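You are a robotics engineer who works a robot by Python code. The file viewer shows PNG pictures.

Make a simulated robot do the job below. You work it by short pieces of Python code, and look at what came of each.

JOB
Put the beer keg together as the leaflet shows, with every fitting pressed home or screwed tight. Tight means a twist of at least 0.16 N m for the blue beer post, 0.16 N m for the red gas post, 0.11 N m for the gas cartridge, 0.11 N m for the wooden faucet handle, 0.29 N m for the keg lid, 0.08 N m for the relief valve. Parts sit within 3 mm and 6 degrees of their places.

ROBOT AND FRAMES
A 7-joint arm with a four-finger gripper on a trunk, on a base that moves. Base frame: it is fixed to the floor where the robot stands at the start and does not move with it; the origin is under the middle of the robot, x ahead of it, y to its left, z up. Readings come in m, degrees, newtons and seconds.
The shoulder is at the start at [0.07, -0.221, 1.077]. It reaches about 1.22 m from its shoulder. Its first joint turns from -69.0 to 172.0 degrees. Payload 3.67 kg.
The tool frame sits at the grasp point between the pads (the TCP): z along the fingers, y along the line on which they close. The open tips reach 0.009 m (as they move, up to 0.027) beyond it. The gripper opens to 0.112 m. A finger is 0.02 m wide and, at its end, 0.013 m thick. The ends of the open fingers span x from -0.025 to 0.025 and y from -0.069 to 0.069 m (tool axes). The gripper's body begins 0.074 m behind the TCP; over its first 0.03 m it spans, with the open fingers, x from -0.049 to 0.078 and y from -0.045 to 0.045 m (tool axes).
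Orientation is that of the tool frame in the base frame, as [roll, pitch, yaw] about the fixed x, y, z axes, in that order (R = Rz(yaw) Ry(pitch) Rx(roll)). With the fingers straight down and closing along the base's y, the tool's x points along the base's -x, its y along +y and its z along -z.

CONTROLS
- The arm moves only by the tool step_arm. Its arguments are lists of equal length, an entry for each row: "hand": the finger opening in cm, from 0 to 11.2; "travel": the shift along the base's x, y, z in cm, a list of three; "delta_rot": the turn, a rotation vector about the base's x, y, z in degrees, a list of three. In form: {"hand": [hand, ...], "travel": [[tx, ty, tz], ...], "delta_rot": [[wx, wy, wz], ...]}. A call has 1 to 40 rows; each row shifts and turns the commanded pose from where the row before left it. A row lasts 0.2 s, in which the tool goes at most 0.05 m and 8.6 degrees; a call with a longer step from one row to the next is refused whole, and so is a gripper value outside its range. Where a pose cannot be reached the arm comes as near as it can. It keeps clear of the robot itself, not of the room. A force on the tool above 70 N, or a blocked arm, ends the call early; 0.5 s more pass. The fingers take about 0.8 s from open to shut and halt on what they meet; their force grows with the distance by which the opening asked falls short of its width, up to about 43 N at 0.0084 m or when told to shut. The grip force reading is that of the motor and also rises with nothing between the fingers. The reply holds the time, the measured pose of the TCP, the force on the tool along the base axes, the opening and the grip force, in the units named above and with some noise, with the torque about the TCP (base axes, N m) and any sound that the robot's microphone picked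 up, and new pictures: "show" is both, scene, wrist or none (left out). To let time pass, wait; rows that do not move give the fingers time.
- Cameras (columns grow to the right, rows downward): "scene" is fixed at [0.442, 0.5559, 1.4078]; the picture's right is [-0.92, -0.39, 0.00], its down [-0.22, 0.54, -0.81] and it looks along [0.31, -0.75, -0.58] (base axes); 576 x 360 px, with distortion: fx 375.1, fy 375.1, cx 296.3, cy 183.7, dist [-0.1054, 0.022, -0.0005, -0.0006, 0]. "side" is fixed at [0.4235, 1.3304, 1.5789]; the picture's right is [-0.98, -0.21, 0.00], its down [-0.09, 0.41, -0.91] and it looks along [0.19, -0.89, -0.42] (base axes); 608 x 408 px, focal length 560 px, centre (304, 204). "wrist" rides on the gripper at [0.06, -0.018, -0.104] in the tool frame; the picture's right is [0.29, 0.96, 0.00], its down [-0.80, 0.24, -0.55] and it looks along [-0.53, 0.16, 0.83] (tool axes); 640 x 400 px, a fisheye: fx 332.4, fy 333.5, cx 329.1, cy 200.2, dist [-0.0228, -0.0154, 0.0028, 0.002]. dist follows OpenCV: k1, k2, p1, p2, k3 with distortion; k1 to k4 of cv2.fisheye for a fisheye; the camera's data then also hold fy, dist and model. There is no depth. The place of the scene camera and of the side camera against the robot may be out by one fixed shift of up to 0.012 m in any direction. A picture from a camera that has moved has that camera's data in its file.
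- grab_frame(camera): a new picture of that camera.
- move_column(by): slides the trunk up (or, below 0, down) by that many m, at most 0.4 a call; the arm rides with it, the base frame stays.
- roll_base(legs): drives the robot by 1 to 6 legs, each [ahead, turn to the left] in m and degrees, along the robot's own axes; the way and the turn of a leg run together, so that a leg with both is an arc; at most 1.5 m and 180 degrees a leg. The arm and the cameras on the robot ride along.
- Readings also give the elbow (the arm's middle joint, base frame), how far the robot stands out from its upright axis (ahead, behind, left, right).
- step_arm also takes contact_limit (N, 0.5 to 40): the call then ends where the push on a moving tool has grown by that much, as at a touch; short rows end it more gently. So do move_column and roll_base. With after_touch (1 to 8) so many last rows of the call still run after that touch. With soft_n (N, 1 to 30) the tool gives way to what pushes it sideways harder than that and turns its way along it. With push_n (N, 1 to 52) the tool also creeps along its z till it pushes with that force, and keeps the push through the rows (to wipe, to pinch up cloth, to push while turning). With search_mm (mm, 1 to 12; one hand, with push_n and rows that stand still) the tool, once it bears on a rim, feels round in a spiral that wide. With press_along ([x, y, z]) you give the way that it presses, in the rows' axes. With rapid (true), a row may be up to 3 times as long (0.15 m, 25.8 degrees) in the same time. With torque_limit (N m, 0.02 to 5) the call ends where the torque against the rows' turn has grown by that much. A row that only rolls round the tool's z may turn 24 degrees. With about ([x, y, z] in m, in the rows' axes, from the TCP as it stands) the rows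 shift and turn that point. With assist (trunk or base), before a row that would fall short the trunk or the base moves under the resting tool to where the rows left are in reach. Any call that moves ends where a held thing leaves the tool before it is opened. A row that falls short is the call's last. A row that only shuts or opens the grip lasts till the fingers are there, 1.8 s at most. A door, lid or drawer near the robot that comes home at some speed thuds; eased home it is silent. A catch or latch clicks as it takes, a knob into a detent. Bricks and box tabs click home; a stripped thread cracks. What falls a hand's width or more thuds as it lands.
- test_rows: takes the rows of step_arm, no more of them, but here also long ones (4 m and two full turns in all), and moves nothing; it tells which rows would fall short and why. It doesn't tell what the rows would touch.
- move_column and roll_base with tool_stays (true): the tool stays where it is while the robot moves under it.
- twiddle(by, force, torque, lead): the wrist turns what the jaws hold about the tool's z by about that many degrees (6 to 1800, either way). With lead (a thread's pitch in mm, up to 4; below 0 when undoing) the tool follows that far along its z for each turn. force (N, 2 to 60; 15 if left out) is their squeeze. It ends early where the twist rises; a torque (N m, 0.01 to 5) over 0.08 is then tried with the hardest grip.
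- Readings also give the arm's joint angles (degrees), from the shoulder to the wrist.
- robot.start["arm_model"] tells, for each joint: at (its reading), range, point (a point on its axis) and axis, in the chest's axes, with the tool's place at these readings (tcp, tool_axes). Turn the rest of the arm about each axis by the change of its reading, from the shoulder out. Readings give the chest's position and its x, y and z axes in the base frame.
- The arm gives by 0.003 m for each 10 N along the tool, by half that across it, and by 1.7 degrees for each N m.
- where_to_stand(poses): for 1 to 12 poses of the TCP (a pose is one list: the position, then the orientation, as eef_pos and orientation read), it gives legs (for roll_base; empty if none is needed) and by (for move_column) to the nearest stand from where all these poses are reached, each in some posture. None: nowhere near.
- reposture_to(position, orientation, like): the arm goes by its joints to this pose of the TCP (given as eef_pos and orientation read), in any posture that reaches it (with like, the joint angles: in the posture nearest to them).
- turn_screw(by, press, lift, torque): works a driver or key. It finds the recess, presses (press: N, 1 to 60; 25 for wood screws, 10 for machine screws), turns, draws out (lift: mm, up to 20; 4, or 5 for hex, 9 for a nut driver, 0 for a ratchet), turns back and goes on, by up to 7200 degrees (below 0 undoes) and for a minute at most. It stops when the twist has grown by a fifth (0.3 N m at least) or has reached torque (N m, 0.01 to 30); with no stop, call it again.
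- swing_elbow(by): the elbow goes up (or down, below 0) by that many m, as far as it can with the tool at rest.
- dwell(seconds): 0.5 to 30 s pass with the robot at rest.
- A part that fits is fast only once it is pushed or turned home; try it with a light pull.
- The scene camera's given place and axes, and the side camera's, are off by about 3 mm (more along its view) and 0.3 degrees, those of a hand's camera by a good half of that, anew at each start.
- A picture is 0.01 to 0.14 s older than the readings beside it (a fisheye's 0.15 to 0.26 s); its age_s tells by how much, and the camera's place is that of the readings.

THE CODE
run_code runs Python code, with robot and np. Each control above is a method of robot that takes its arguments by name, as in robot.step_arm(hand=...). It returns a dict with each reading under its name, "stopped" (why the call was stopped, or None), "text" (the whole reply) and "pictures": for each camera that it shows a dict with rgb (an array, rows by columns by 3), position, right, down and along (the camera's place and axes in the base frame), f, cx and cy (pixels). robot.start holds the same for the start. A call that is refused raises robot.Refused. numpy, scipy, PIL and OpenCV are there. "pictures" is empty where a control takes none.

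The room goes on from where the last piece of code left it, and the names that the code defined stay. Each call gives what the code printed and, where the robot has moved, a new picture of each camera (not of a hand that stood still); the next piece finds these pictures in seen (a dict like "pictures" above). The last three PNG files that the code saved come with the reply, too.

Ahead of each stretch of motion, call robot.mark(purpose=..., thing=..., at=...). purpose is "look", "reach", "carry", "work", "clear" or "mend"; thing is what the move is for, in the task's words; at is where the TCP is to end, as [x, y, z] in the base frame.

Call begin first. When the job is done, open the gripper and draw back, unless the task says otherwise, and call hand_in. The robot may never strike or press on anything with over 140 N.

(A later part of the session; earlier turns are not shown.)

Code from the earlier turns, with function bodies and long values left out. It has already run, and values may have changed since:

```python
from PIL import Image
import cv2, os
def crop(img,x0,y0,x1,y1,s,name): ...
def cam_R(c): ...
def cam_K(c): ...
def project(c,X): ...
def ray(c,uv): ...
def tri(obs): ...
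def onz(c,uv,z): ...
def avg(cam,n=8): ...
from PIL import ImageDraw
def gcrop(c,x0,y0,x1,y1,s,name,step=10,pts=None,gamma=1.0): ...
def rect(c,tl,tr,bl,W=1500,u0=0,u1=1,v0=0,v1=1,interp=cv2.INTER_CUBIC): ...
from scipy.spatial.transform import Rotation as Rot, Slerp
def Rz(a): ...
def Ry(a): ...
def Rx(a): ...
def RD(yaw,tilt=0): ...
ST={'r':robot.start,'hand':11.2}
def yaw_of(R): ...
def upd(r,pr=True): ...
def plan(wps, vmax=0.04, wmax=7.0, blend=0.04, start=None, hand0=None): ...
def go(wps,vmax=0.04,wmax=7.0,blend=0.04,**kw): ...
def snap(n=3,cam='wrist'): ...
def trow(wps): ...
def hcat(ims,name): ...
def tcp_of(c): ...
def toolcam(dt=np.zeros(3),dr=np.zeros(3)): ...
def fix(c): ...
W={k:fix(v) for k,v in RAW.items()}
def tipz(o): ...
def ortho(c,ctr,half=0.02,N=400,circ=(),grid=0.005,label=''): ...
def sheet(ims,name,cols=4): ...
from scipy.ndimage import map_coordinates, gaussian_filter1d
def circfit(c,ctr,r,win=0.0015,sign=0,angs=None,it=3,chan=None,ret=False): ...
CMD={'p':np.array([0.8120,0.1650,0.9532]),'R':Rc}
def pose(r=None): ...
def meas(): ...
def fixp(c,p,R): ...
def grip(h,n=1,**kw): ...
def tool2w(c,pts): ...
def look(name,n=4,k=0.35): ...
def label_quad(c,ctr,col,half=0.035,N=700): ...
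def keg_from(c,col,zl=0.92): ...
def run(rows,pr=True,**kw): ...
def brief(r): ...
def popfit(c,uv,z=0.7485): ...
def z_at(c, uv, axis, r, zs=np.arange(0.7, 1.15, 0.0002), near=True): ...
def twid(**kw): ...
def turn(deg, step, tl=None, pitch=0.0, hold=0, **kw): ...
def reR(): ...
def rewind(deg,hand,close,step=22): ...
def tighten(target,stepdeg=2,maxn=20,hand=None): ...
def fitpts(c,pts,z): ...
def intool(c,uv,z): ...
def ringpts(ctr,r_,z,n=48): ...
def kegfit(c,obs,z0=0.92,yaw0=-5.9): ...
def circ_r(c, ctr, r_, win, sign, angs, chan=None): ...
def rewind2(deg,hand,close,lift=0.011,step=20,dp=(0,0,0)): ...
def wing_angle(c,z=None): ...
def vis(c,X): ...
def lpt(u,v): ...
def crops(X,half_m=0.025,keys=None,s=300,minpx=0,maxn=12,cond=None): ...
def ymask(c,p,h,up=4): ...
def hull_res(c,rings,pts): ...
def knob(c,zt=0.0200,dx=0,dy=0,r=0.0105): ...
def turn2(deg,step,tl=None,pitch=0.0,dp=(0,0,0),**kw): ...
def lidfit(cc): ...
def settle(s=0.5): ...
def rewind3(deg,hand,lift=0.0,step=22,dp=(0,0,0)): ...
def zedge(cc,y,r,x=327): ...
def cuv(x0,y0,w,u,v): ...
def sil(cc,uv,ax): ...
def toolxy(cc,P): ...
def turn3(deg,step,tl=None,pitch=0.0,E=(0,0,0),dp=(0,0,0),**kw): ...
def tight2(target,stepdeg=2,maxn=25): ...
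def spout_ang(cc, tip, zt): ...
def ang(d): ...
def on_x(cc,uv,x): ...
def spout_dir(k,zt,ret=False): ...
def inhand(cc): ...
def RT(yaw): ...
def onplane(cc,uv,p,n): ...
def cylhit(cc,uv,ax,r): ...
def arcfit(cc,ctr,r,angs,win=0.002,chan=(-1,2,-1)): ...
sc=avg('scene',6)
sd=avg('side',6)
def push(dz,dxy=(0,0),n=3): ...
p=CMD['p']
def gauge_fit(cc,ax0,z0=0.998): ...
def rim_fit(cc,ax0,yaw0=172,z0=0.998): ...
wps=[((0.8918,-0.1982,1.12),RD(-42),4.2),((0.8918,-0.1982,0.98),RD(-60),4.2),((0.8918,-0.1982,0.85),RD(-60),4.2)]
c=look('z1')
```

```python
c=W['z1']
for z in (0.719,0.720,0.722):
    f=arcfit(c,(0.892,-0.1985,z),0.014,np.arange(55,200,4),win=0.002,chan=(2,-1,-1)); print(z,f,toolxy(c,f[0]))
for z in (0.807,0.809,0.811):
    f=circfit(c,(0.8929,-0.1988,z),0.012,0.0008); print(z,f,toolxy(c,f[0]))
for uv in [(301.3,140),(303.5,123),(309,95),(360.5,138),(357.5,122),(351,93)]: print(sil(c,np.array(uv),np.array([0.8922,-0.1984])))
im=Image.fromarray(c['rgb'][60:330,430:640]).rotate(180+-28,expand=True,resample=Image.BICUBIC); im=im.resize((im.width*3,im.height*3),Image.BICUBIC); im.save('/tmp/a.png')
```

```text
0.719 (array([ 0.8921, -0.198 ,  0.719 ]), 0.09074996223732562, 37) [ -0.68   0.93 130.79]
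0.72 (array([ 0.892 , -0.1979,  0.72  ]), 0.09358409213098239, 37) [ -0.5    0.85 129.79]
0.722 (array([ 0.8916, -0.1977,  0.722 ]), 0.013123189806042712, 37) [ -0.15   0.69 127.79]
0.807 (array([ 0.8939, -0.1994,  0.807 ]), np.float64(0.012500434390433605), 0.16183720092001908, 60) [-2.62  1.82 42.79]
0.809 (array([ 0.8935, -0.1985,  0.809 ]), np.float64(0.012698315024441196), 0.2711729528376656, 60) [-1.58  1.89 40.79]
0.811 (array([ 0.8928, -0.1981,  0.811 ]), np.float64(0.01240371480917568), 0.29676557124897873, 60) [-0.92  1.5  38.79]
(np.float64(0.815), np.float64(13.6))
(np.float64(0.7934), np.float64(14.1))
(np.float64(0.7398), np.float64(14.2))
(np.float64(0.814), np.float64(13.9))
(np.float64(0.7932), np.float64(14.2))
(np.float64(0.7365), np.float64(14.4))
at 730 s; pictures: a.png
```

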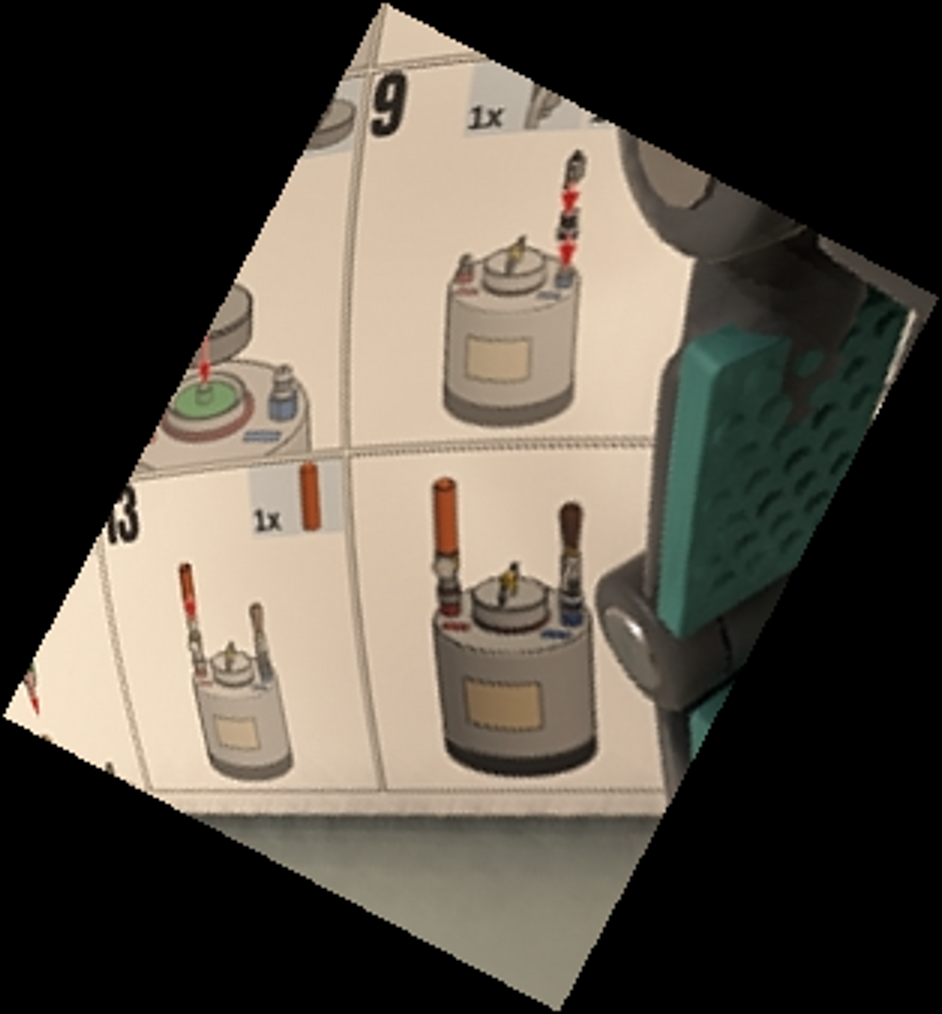

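```python
r=go([((0.8922,-0.1980,0.798),RD(-60),3.6)],vmax=0.025)
r=grip(1.85)
settle(); c=look('z2',k=0)
f=arcfit(c,(0.892,-0.198,0.7205),0.014,np.arange(75,170,4),win=0.002,chan=(2,-1,-1)); print(f,toolxy(c,f[0]))
for z in (0.810,0.8115,0.813):
    f=circfit(c,(0.8925,-0.1982,z),0.0122,0.001); print(z,f,toolxy(c,f[0]))
hcat([gcrop(c,280,70,390,240,4,None),ortho(c,(0.8922,-0.1980,0.8115),0.022,500,circ=(0.0123,0.0142))],'/tmp/a.png')
p=CMD['p'].copy()
wps=[((p[0],p[1],1.0),RD(-60),None),((0.86,-0.209,1.185),RD(-30),None),((0.7610,-0.2444,1.186),RD(-6),None),((0.7610,-0.2444,1.180),RD(-6),None)]
rows=plan(wps,0.04,7.0,0.02)
P=p+np.cumsum(np.array(rows['travel'])/100,0); print(np.c_[P,np.cumsum(np.array(rows['delta_rot'])[:,2]),rows['hand']].round(3))
t=robot.test_rows(**rows); print(t['text'][:600])
```

```text
t=731.4 p=[ 0.8941 -0.1968  0.7974] yaw=-59.8 z=[0.0006 0.0024] F=[-0.3, 0.5, -0.8] T=[0.04, 0.01, -0.01] open=0.0368 grip=0.0 q=[122.0, 6.0, 10.8, 77.5, -17.0, -46.3, 72.5] | joints allow a turn about the tool's z of: [140.0, -270.0] | the forearm leant on something, up to 18 N
t=732.5 p=[ 0.8926 -0.1978  0.7981] yaw=-60.0 z=[-0.0039 -0.0002] F=[-0.6, 0.0, 2.7] T=[-0.06, 0.04, 0.01] open=0.0257 grip=25.4 q=[122.0, 5.9, 10.8, 77.5, -16.9, -46.5, 72.6] | mean force: [-0.2, -0.02, 1.81] | joints allow a turn about the tool's z of: [140.0, -270.0] | the forearm leant on something, up to 17 N
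t=733.0 p=[ 0.8926 -0.1978  0.7981] yaw=-60.0 z=[-0.0039 -0.0002] F=[-1.1, 0.3, 3.3] T=[0.0, 0.03, 0.02] open=0.0257 grip=25.6 q=[122.0, 5.9, 10.8, 77.5, -16.9, -46.5, 72.6] | mean force: [0.14, -0.04, 2.18] | the forearm leant on something, up to 4 N
z2 at [ 0.8922 -0.198   0.798 ] meas-cmd mm [-0.   0.6 -0.1] rot [ 0.06  0.23 -0.03]
(array([ 0.8921, -0.198 ,  0.7205]), 0.09392502625443863, 24) [-0.04  0.09 77.5 ]
0.81 (array([ 0.893 , -0.1991,  0.81  ]), np.float64(0.012208166146588978), 0.09824563953881021, 68) [ -1.31   0.11 -12.  ]
0.8115 (array([ 0.8922, -0.1984,  0.8115]), np.float64(0.012008900818062796), 0.1024897962622999, 68) [ -0.32  -0.18 -13.5 ]
0.813 (array([ 0.8915, -0.1977,  0.813 ]), np.float64(0.011812799917461163), 0.08240782171669692, 68) [  0.65  -0.49 -15.  ]
[[ 0.892 -0.198  0.814  0.     1.85 ]
 [ 0.892 -0.198  0.847  0.     1.85 ]
 [ 0.892 -0.198  0.887 -0.     1.85 ]
 [ 0.892 -0.198  0.926 -0.     1.85 ]
 [ 0.892 -0.198  0.966 -0.     1.85 ]
 [ 0.891 -0.198  1.005  0.857  1.85 ]
 [ 0.885 -0.201  1.044  7.157  1.85 ]
 [ 0.878 -0.203  1.083 13.456  1.85 ]
 [ 0.871 -0.205  1.122 19.756  1.85 ]
 [ 0.864 -0.208  1.161 26.056  1.85 ]
 [ 0.849 -0.213  1.185 32.585  1.85 ]
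 [ 0.821 -0.223  1.185 39.497  1.85 ]
 [ 0.792 -0.233  1.186 46.409  1.85 ]
 [ 0.768 -0.242  1.186 52.285  1.85 ]
 [ 0.761 -0.244  1.18  54.     1.85 ]]
every row is in reach
at 733 s; pictures: scene, wrist, side, a.png
```

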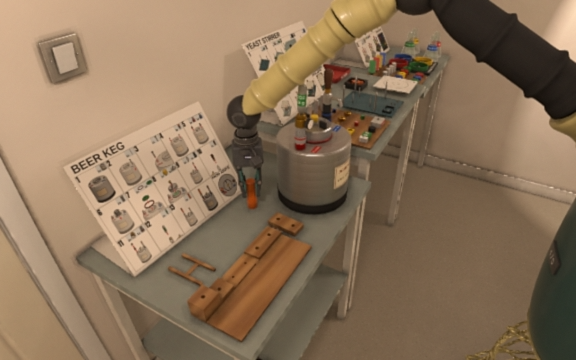

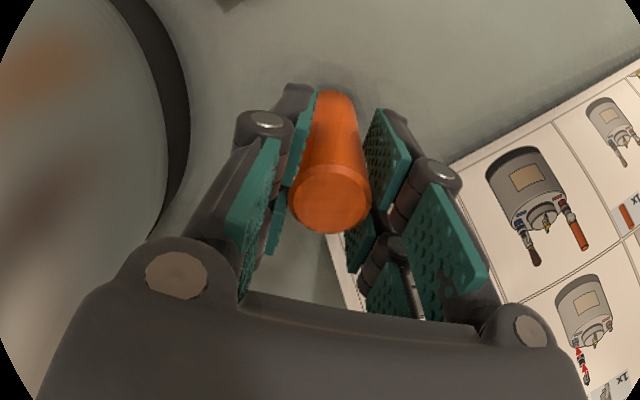

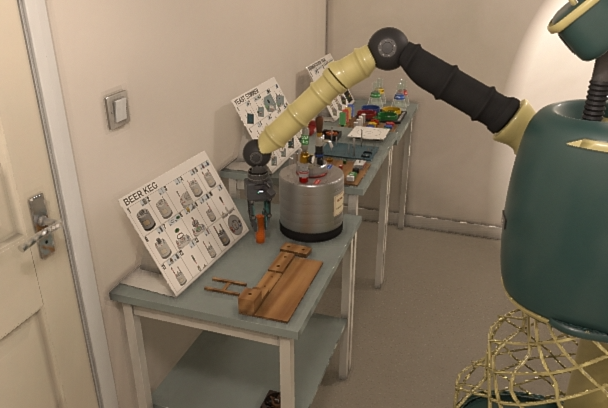

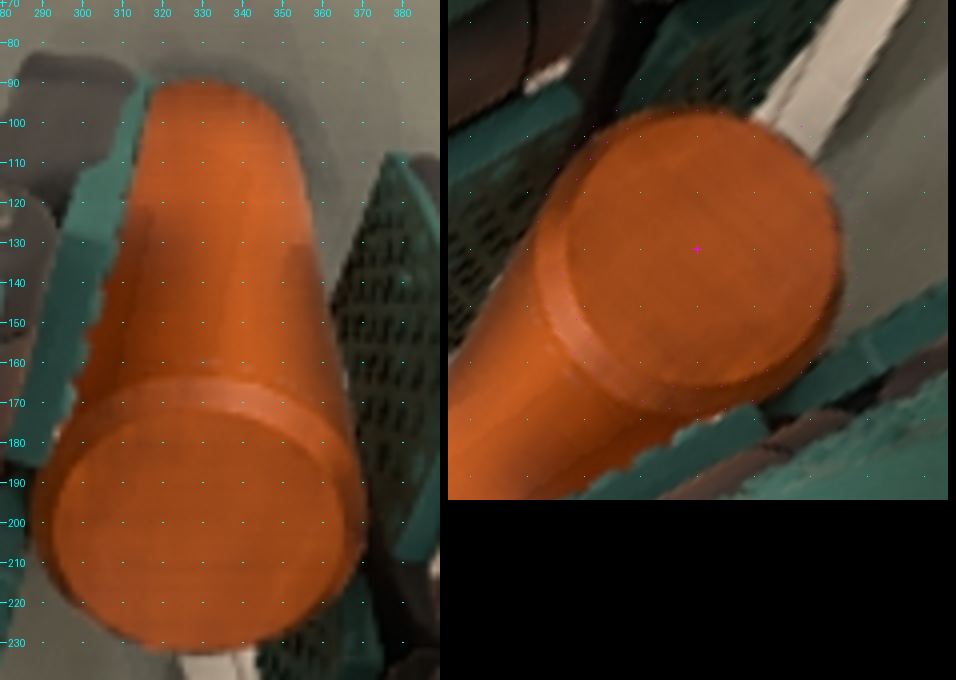

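```python
print(ST['r']['text'])
sc2=avg('scene',8); sd2=avg('side',8)
a=project(sc2,(0.761,-0.2445,1.02))[0].astype(int); b=project(sd2,(0.761,-0.2445,1.02))[0].astype(int)
hcat([gcrop(sc2,a[0]-45,a[1]-55,a[0]+55,a[1]+45,6,None,step=0),gcrop(sd2,b[0]-45,b[1]-55,b[0]+55,b[1]+45,6,None,step=0)],'/tmp/a.png')
hcat([gcrop(sc,a[0]-45,a[1]-55,a[0]+55,a[1]+45,6,None,step=0),gcrop(sd,b[0]-45,b[1]-55,b[0]+55,b[1]+45,6,None,step=0)],'/tmp/b.png')
```

```text
time: 733.0
eef_pos: [0.8926, -0.1978, 0.7981]
orientation: [-179.8, -0.1, 120.0]
wrist_force: [-1.1, 0.3, 3.3]
mean force: [0.14, -0.04, 2.18]
torque: [0.0, 0.03, 0.02]
opening: 0.0257
grip_force: 25.6
joint angles: [122.0, 5.9, 10.8, 77.5, -16.9, -46.5, 72.6]
elbow: [0.5263, -0.2662, 1.3238]
the forearm leant on something, up to 4 N
trunk travel left (down, up): [-0.529, 0.311]
robot x, y, heading: [0.0045, -0.0016, -0.0]
stands out: [0.956, 0.28, 0.3, 0.34]
chest position: [0.0005, 0.0, 1.0811]
chest axes: [[1.0, 0.0, 0.0002], [0.0, 1.0, 0.0001], [-0.0002, -0.0001, 1.0]]
at 733 s; pictures: a.png, b.png
```

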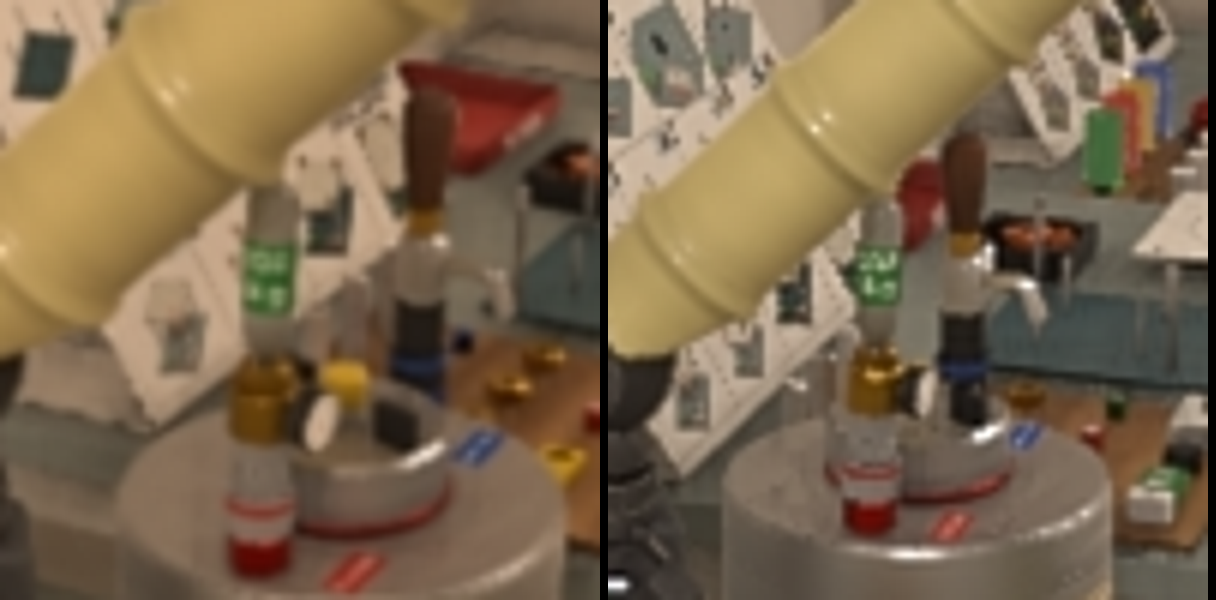

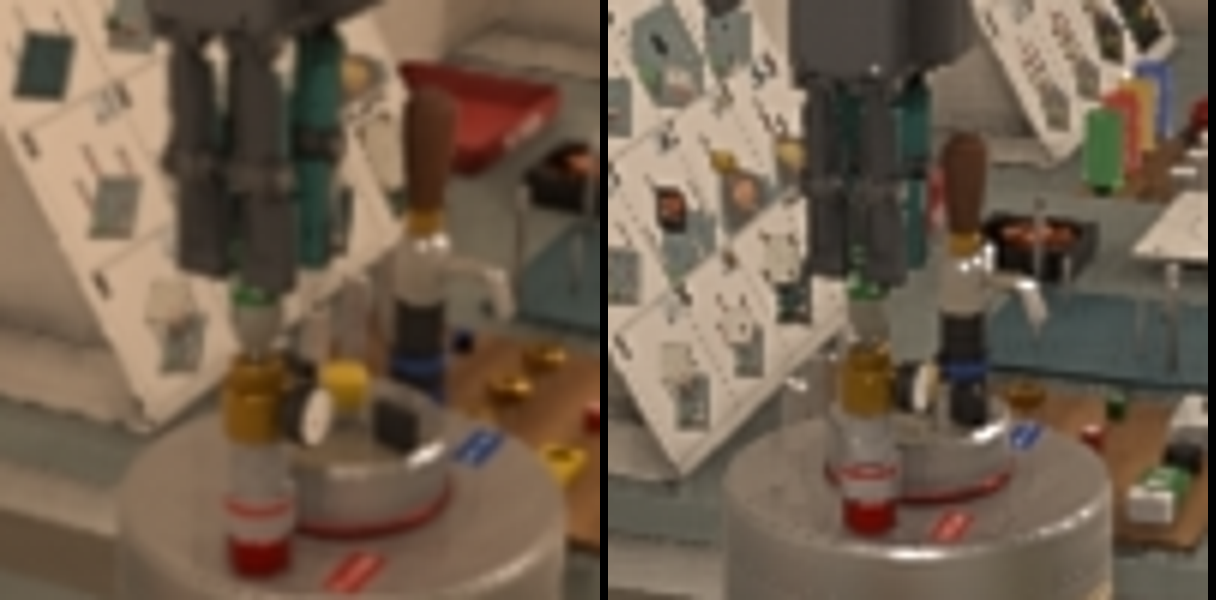

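```python
robot.mark(purpose="carry",thing="orange sleeve",at=[0.761,-0.2444,1.087])
p=CMD['p'].copy()
r=go([((p[0],p[1],1.0),RD(-60),None),((0.865,-0.207,1.17),RD(-30),None)],0.04,7.0,0.02)
print(r['text'])
settle(); c=look('z3',k=0.2)
sc3=avg('scene',8); sd3=avg('side',8)
hcat([gcrop(sc3,a[0]-45,a[1]-55,a[0]+55,a[1]+45,6,None,step=0),gcrop(sd3,b[0]-45,b[1]-55,b[0]+55,b[1]+45,6,None,step=0)],'/tmp/a.png')
```

```text
t=735.7 p=[ 0.8657 -0.2077  1.1666] yaw=-29.9 z=[-0.0009 -0.0015] F=[1.0, 0.5, -0.7] T=[0.02, 0.0, 0.0] open=0.0257 grip=25.5 q=[143.2, 11.7, 19.6, 71.8, -21.6, -76.3, 44.8] | joints allow a turn about the tool's z of: [150.0, -240.0]
time: 735.7
eef_pos: [0.8657, -0.2077, 1.1666]
orientation: [-179.9, 0.0, 150.1]
wrist_force: [1.0, 0.5, -0.7]
torque: [0.02, 0.0, 0.0]
opening: 0.0257
grip_force: 25.5
joint angles: [143.2, 11.7, 19.6, 71.8, -21.6, -76.3, 44.8]
elbow: [0.4036, -0.3144, 1.4702]
joints allow a turn about the tool's z of: [150.0, -240.0]
trunk travel left (down, up): [-0.529, 0.311]
robot x, y, heading: [0.0045, -0.0016, -0.0]
stands out: [0.919, 0.28, 0.3, 0.398]
chest position: [-0.0011, -0.0004, 1.0817]
chest axes: [[1.0, 0.0, -0.0004], [0.0, 1.0, 0.0005], [0.0004, -0.0005, 1.0]]
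t=736.2 p=[ 0.8656 -0.2076  1.1666] yaw=-29.9 z=[ 0.0013 -0.0048] F=[-0.2, 0.1, -0.1] T=[-0.02, 0.01, -0.02] open=0.0257 grip=25.3 q=[143.2, 11.7, 19.6, 71.8, -21.6, -76.3, 44.9] | mean force: [-0.2, -0.04, -0.52]
z3 at [ 0.865  -0.2071  1.1693] meas-cmd mm [-0.1 -0.3 -3.4] rot [-0.24  0.06 -0.01]
at 736 s; pictures: scene, wrist, side, a.png
```

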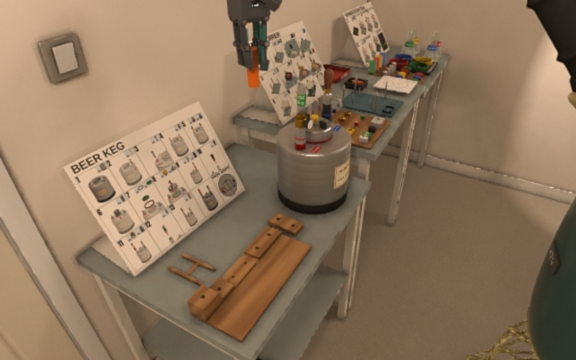

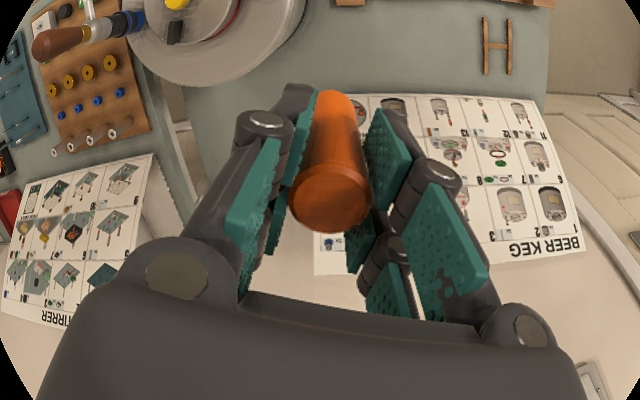

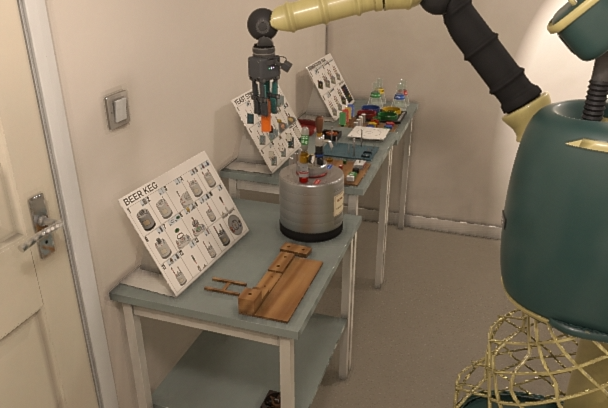

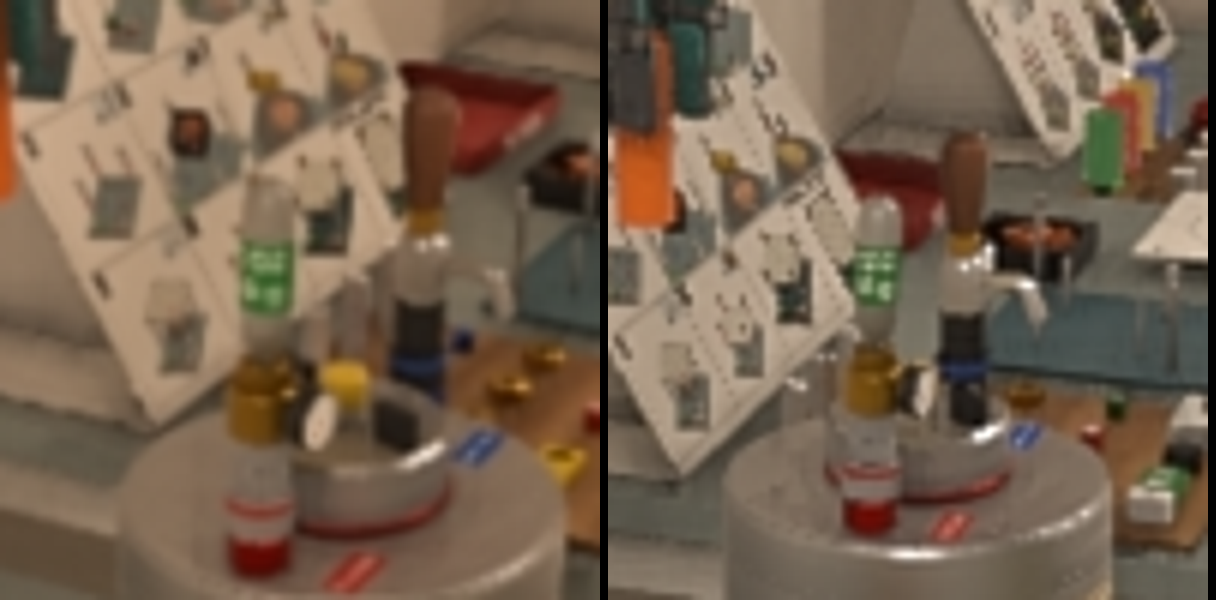

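```python
r=go([((0.84,-0.217,1.187),RD(-22),None),((0.784,-0.240,1.187),RD(-6),None)],0.03,7.0,0.02)
settle(); c=look('z4',n=6,k=0.25)
print(keg_from(c,'r'))
gcrop(c,280,0,390,130,8,'/tmp/a.png')
sc4=avg('scene',8); sd4=avg('side',8)
hcat([gcrop(sc4,a[0]-45,a[1]-55,a[0]+55,a[1]+45,6,None,step=0),gcrop(sd4,b[0]-45,b[1]-55,b[0]+55,b[1]+45,6,None,step=0)],'/tmp/b.png')
```

```text
t=737.6 p=[ 0.7841 -0.2402  1.1869] yaw=-5.7 z=[-0.0035  0.0003] F=[-0.5, 0.0, -0.4] T=[0.06, -0.03, 0.04] open=0.0257 grip=25.4 q=[151.5, 19.9, 22.8, 85.1, -28.4, -75.6, 26.0] | joints allow a turn about the tool's z of: [180.0, -220.0]
t=738.1 p=[ 0.7842 -0.2403  1.1868] yaw=-5.9 z=[-0.0037 -0.0014] F=[0.9, -1.1, 0.3] T=[0.03, 0.03, 0.02] open=0.0257 grip=25.4 q=[151.5, 19.8, 22.8, 85.1, -28.4, -75.6, 26.1] | mean force: [0.19, -0.16, -0.1]
z4 at [ 0.7841 -0.2398  1.1868] meas-cmd mm [ 0.5  0.7 -0.6] rot [-0.09  0.24  0.08]
 label r [ 0.7211 -0.255   0.92  ] -5.89 [14.01 36.7 ] 0.164 -> stud [ 0.7624 -0.2449  0.9325]
[ 0.7624 -0.2449  0.9325]
at 738 s; pictures: scene, wrist, side, a.png, b.png
```

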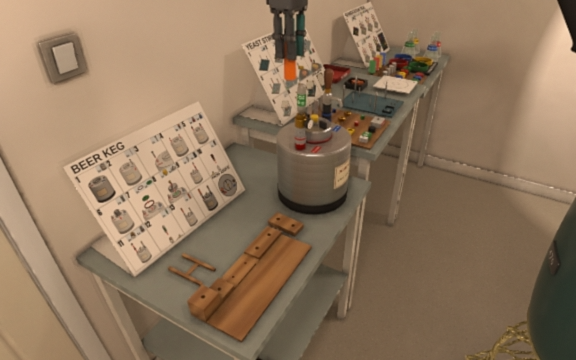

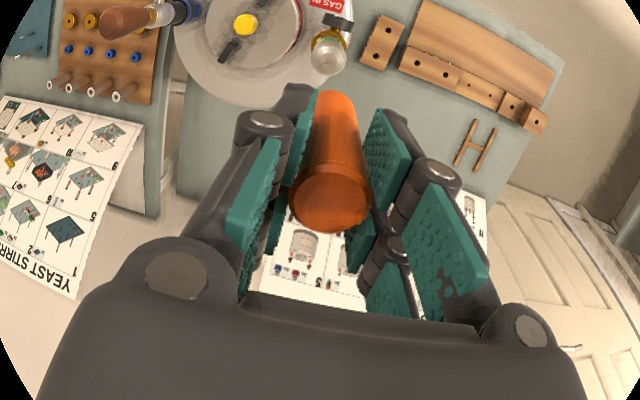

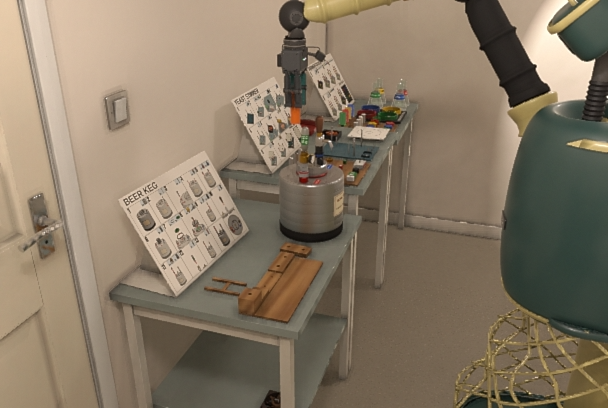

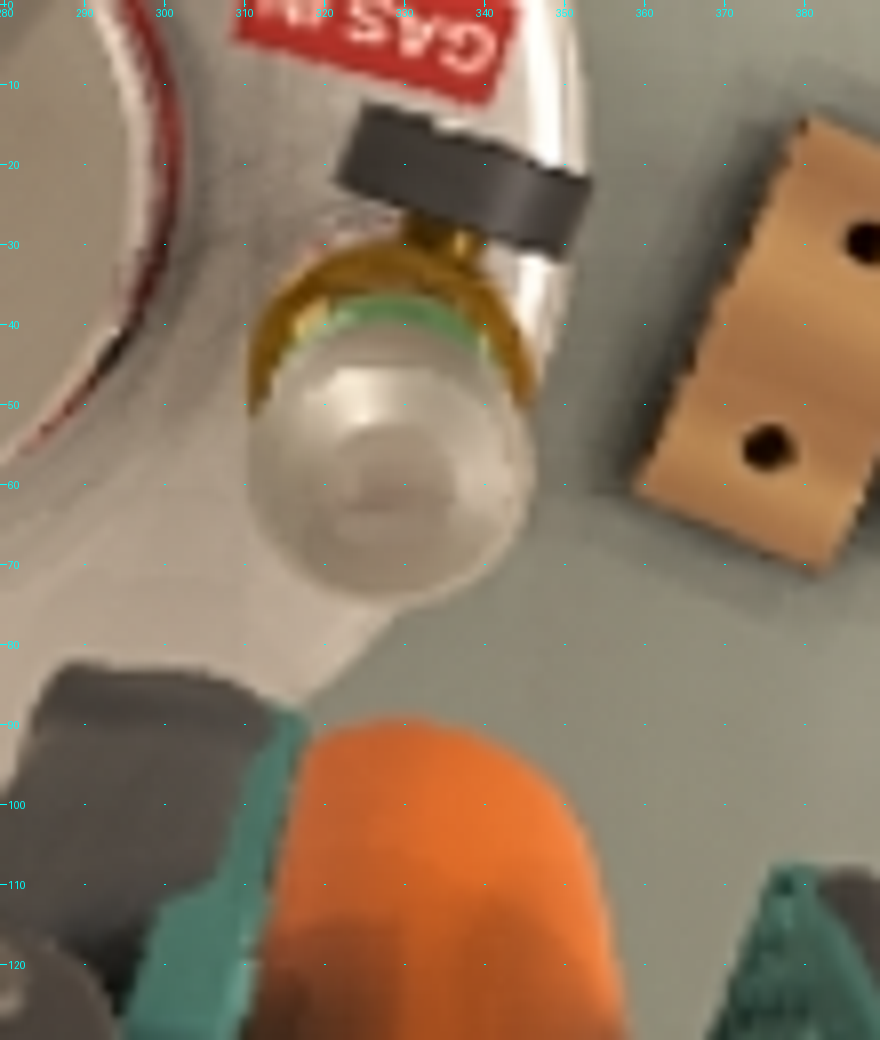

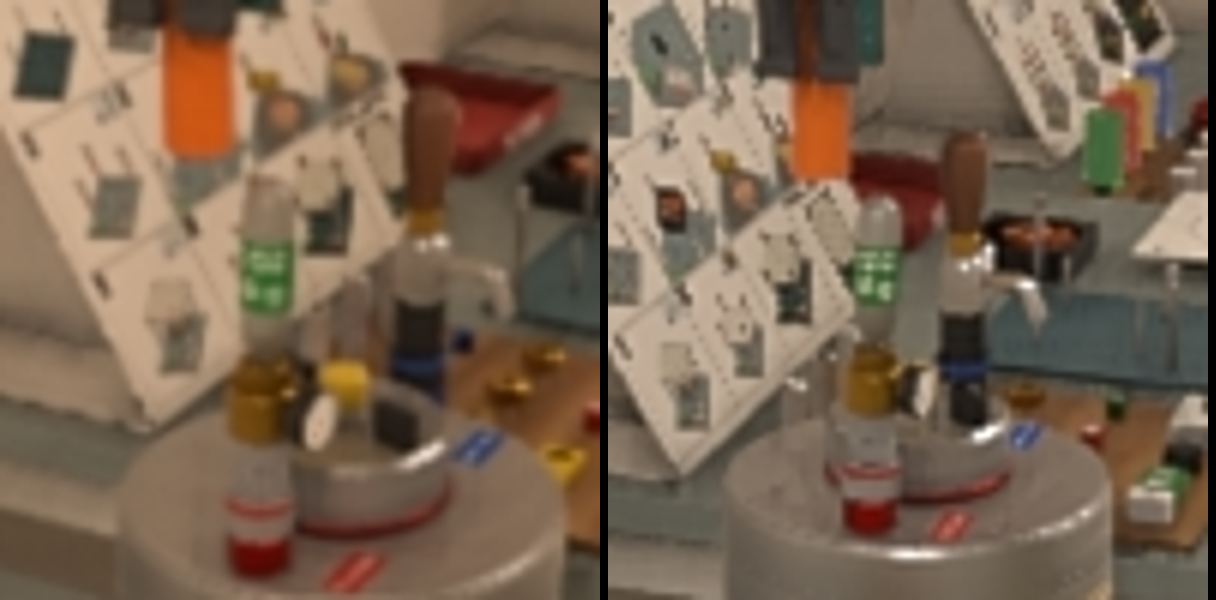

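```python
def colmeas(k,guess=(0.761,-0.2444),a0=185):
    c=W[k]; out={}
    f=circfit(c,(0.7527,-0.3265,0.977),0.0105,0.003,chan=(1,1,-2)); out['valve']=f[0][:2]
    f=arcfit(c,(guess[0],guess[1],1.0918),0.0087,np.arange(a0-70,a0+70,5),win=0.003,chan=None); f=arcfit(c,f[0],0.0087,np.arange(a0-70,a0+70,5),win=0.001,chan=None); out['cone']=f[0][:2]
    print(k,{n:v.round(4) for n,v in out.items()})
    return out
colmeas('n13',(0.7605,-0.244)); colmeas('z4',(0.755,-0.245))
ims=[ortho(W[k],(0.761,-0.2444,z),0.025,400,circ=cr,label=f'{k} {z}') for k in ('n13','z4') for z,cr in ((1.0945,(0.005,)),(1.0423,(0.011,)),(1.009,(0.0145,)))]
sheet(ims,'/tmp/a.png',cols=3)
ims=[ortho(W[k],(0.74,-0.29,0.92),0.06,600,label=k,grid=0.01) for k in ('n13','z4')]
sheet(ims,'/tmp/b.png',cols=3)
```

```text
n13 {'valve': array([ 0.751, -0.326]), 'cone': array([ 0.7624, -0.2432])}
z4 {'valve': array([ 0.7519, -0.3261]), 'cone': array([ 0.7542, -0.2445])}
at 738 s; pictures: a.png, b.png
```

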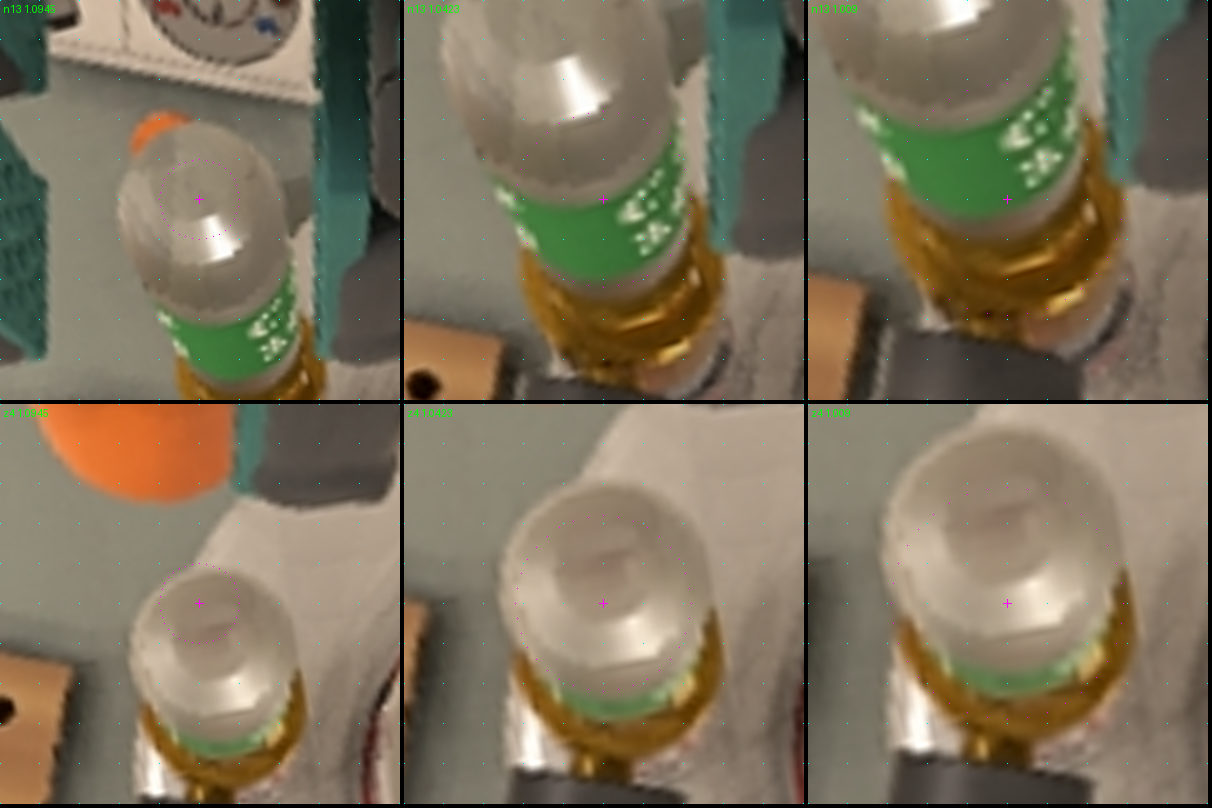

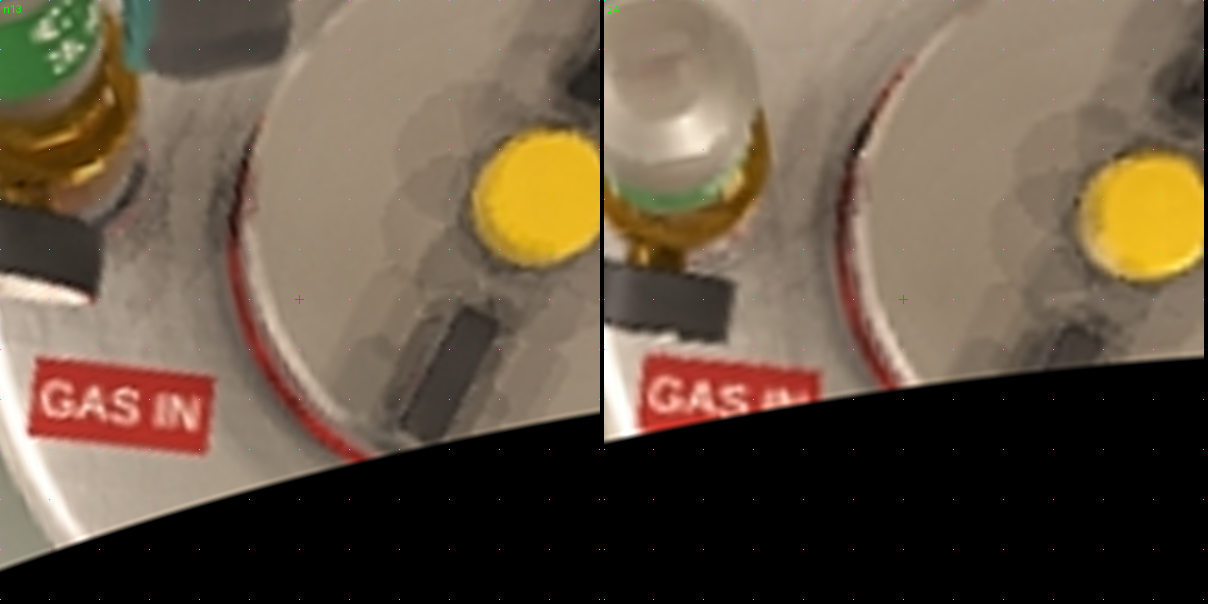

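```python
def strip(cam,ax=(0.761,-0.2444),z0=0.915,z1=1.105,half=0.04,s=4):
    rt=np.array(cam['right']); rt=np.r_[rt[:2]/np.linalg.norm(rt[:2]),0]
    zs=np.arange(z1,z0,-0.001/s); us=np.arange(-half,half,0.001/s)
    P=np.r_[ax,0][None,None]+us[None,:,None]*rt+zs[:,None,None]*np.array([0,0,1.])
    p=project(cam,P.reshape(-1,3)).reshape(len(zs),len(us),2).astype(np.float32)
    return cv2.remap(cam['rgb'],p[...,0],p[...,1],cv2.INTER_CUBIC),zs,us
ims=[]
for cam in (sc,sc4,sd,sd4):
    im,zs,us=strip(cam); I=Image.fromarray(im); d=ImageDraw.Draw(I)
    for y in range(0,I.height,8): d.point([160,y],fill=(0,255,255)); d.point([102,y],fill=(0,255,255)); d.point([218,y],fill=(0,255,255))
    for z in np.arange(0.92,1.11,0.02): d.text((2,(1.105-z)*4000),f'{z:.2f}',fill=(0,255,0))
    ims.append(I)
hcat(ims,'/tmp/a.png')
from scipy.ndimage import shift as ndshift
for A,B,nm in ((sc,sc4,'scene'),(sd,sd4,'side')):
    ia,zs,us=strip(A); ib,_,_=strip(B)
    for zl,zh in ((0.925,0.94),(0.94,0.955),(0.955,0.97),(0.97,0.985),(0.988,1.003),(1.003,1.017)):
        m=(zs>zl)&(zs<zh); pa=ia[m].astype(float).mean(0); pb=ib[m].astype(float).mean(0); w=np.abs(us)<0.02
        sh=np.arange(-24,25); e=[np.mean(((ndshift(pa,(s_,0),order=1,mode='nearest')-pb)[w]-(ndshift(pa,(s_,0),order=1,mode='nearest')-pb)[w].mean(0))**2) for s_ in sh]
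        print(nm,zl,zh,sh[np.argmin(e)]/4)
```

```text
scene 0.925 0.94 -0.25
scene 0.94 0.955 -1.0
scene 0.955 0.97 -0.75
scene 0.97 0.985 0.75
scene 0.988 1.003 2.0
scene 1.003 1.017 1.5
side 0.925 0.94 0.75
side 0.94 0.955 0.25
side 0.955 0.97 0.5
side 0.97 0.985 0.75
side 0.988 1.003 2.25
side 1.003 1.017 3.0
at 738 s; pictures: a.png
```

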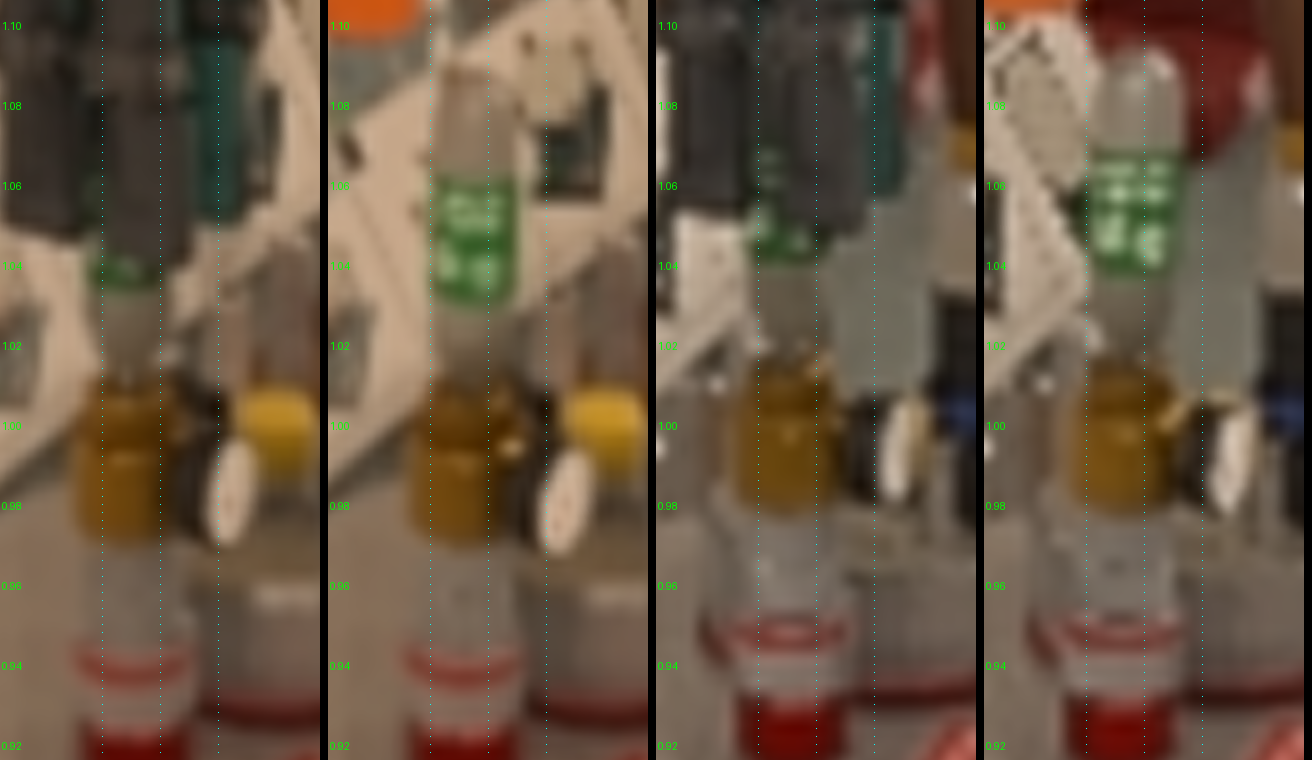

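```python
c=W['z4']
f1=arcfit(c,(0.7565,-0.2457,1.0945),0.005,np.arange(0,360,10),win=0.001,chan=None); print('flat',f1)
f2=circfit(c,(0.7565,-0.2457,1.0860),0.0106,0.001,angs=np.r_[np.arange(-100,100,5)]); print('dome',f2)
f3=arcfit(c,(0.758,-0.2455,1.0423),0.011,np.arange(140,235,4),win=0.0012); print('label low',f3)
f4=arcfit(c,(0.7585,-0.2455,1.006),0.0145,np.r_[np.arange(100,160,4),np.arange(195,280,4)],win=0.0012,chan=(1,0,-1)); print('body',f4)
c1=W['n13']
print('n13 flat',arcfit(c1,(0.762,-0.2442,1.0945),0.005,np.arange(0,360,10),win=0.001,chan=None))
print('n13 label',arcfit(c1,(0.761,-0.2442,1.0423),0.011,np.arange(130,240,4),win=0.0012))
print('n13 body',arcfit(c1,(0.761,-0.2442,1.009),0.0145,np.r_[np.arange(110,160,4),np.arange(195,270,4)],win=0.0012,chan=(1,0,-1)))
for k in ('z2','z4'):
    cc=W[k]; P=cc['P']
    f=arcfit(cc,P+[0,0,-0.0775],0.014,np.arange(75,170,4)+(54 if k=='z4' else 0),win=0.002,chan=(2,-1,-1)); g=circfit(cc,P+[0,0,0.014],0.012,0.001)
    print(k,toolxy(cc,f[0]),toolxy(cc,g[0]),g[1])
print(CMD, c['P'])
```

```text
flat (array([ 0.7563, -0.2459,  1.0945]), 0.10931228782841375, 36)
dome (array([ 0.7563, -0.2458,  1.086 ]), np.float64(0.010995315885882427), 0.15482769587514977, 40)
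label low (array([ 0.7576, -0.2458,  1.0423]), 0.09230547008901198, 24)
body (array([ 0.7583, -0.2458,  1.006 ]), 0.20773421059975922, 37)
n13 flat (array([ 0.7633, -0.2432,  1.0945]), 0.25515568894767143, 36)
n13 label (array([ 0.762 , -0.244 ,  1.0423]), 0.07372784701305343, 28)
n13 body (array([ 0.7597, -0.2442,  1.009 ]), 0.07081718158430308, 32)
z2 [-0.04  0.1  77.5 ] [  0.02  -0.28 -14.  ] 0.011938053389520026
z4 [-0.07  0.14 77.5 ] [ -0.24  -0.21 -14.  ] 0.012086674651588867
{'p': array([ 0.7841, -0.2398,  1.1868]), 'R': array([[-0.9945,  0.1045,  0.    ],
       [ 0.1045,  0.9945,  0.    ],
       [ 0.    ,  0.    , -1.    ]])} [ 0.7841 -0.2398  1.1868]
at 738 s; pictures: none, as the robot has not moved
```

```python
u=np.array([-0.031,-0.006,1.0]); u/=np.linalg.norm(u); TOP=np.array([0.7562,-0.2459,1.0945])
RT=Rot.from_rotvec(np.cross([0,0,1],u)).as_matrix()@RD(-6)
h=TOP+u*0.0835
r=go([((h[0]+0.002,h[1],1.186),RT,None),(h,RT,None)],vmax=0.012,blend=0.005)
e=TOP+u*(0.0775-0.035)
r=go([(e,RT,None)],vmax=0.005,contact_limit=5)
settle(); c=look('z5',k=0)
sc5=avg('scene',6); sd5=avg('side',6)
hcat([Image.fromarray(strip(sc5,z1=1.15)[0]),Image.fromarray(strip(sd5,z1=1.15)[0]),gcrop(c,280,20,390,160,6,None)],'/tmp/a.png')
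```

```text
t=739.5 p=[ 0.7551 -0.2474  1.1769] yaw=-6.0 z=[0.0281 0.0006] F=[-0.2, 0.6, -0.6] T=[0.0, 0.02, 0.0] open=0.0257 grip=25.1 q=[155.0, 22.1, 21.9, 91.8, -30.3, -71.6, 27.9] | joints allow a turn about the tool's z of: [180.0, -220.0]
t=741.9 p=[ 0.7558 -0.2473  1.1363] yaw=-6.0 z=[0.0264 0.0007] F=[0.5, -1.3, 0.0] T=[0.0, -0.01, -0.03] open=0.0257 grip=25.4 q=[153.5, 22.0, 20.7, 94.3, -30.9, -67.4, 28.5] | joints allow a turn about the tool's z of: [180.0, -220.0]
t=742.4 p=[ 0.7559 -0.2473  1.1364] yaw=-6.0 z=[0.0264 0.0007] F=[-0.8, 0.6, -0.3] T=[-0.01, 0.02, 0.02] open=0.0257 grip=26.3 q=[153.5, 22.0, 20.7, 94.3, -30.9, -67.4, 28.5] | mean force: [-0.29, -0.35, -0.16]
z5 at [ 0.7549 -0.2462  1.137 ] meas-cmd mm [ 0.6 -0.9 -0.8] rot [-0.3   0.25  0.06]
at 742 s; pictures: scene, wrist, side, a.png
```

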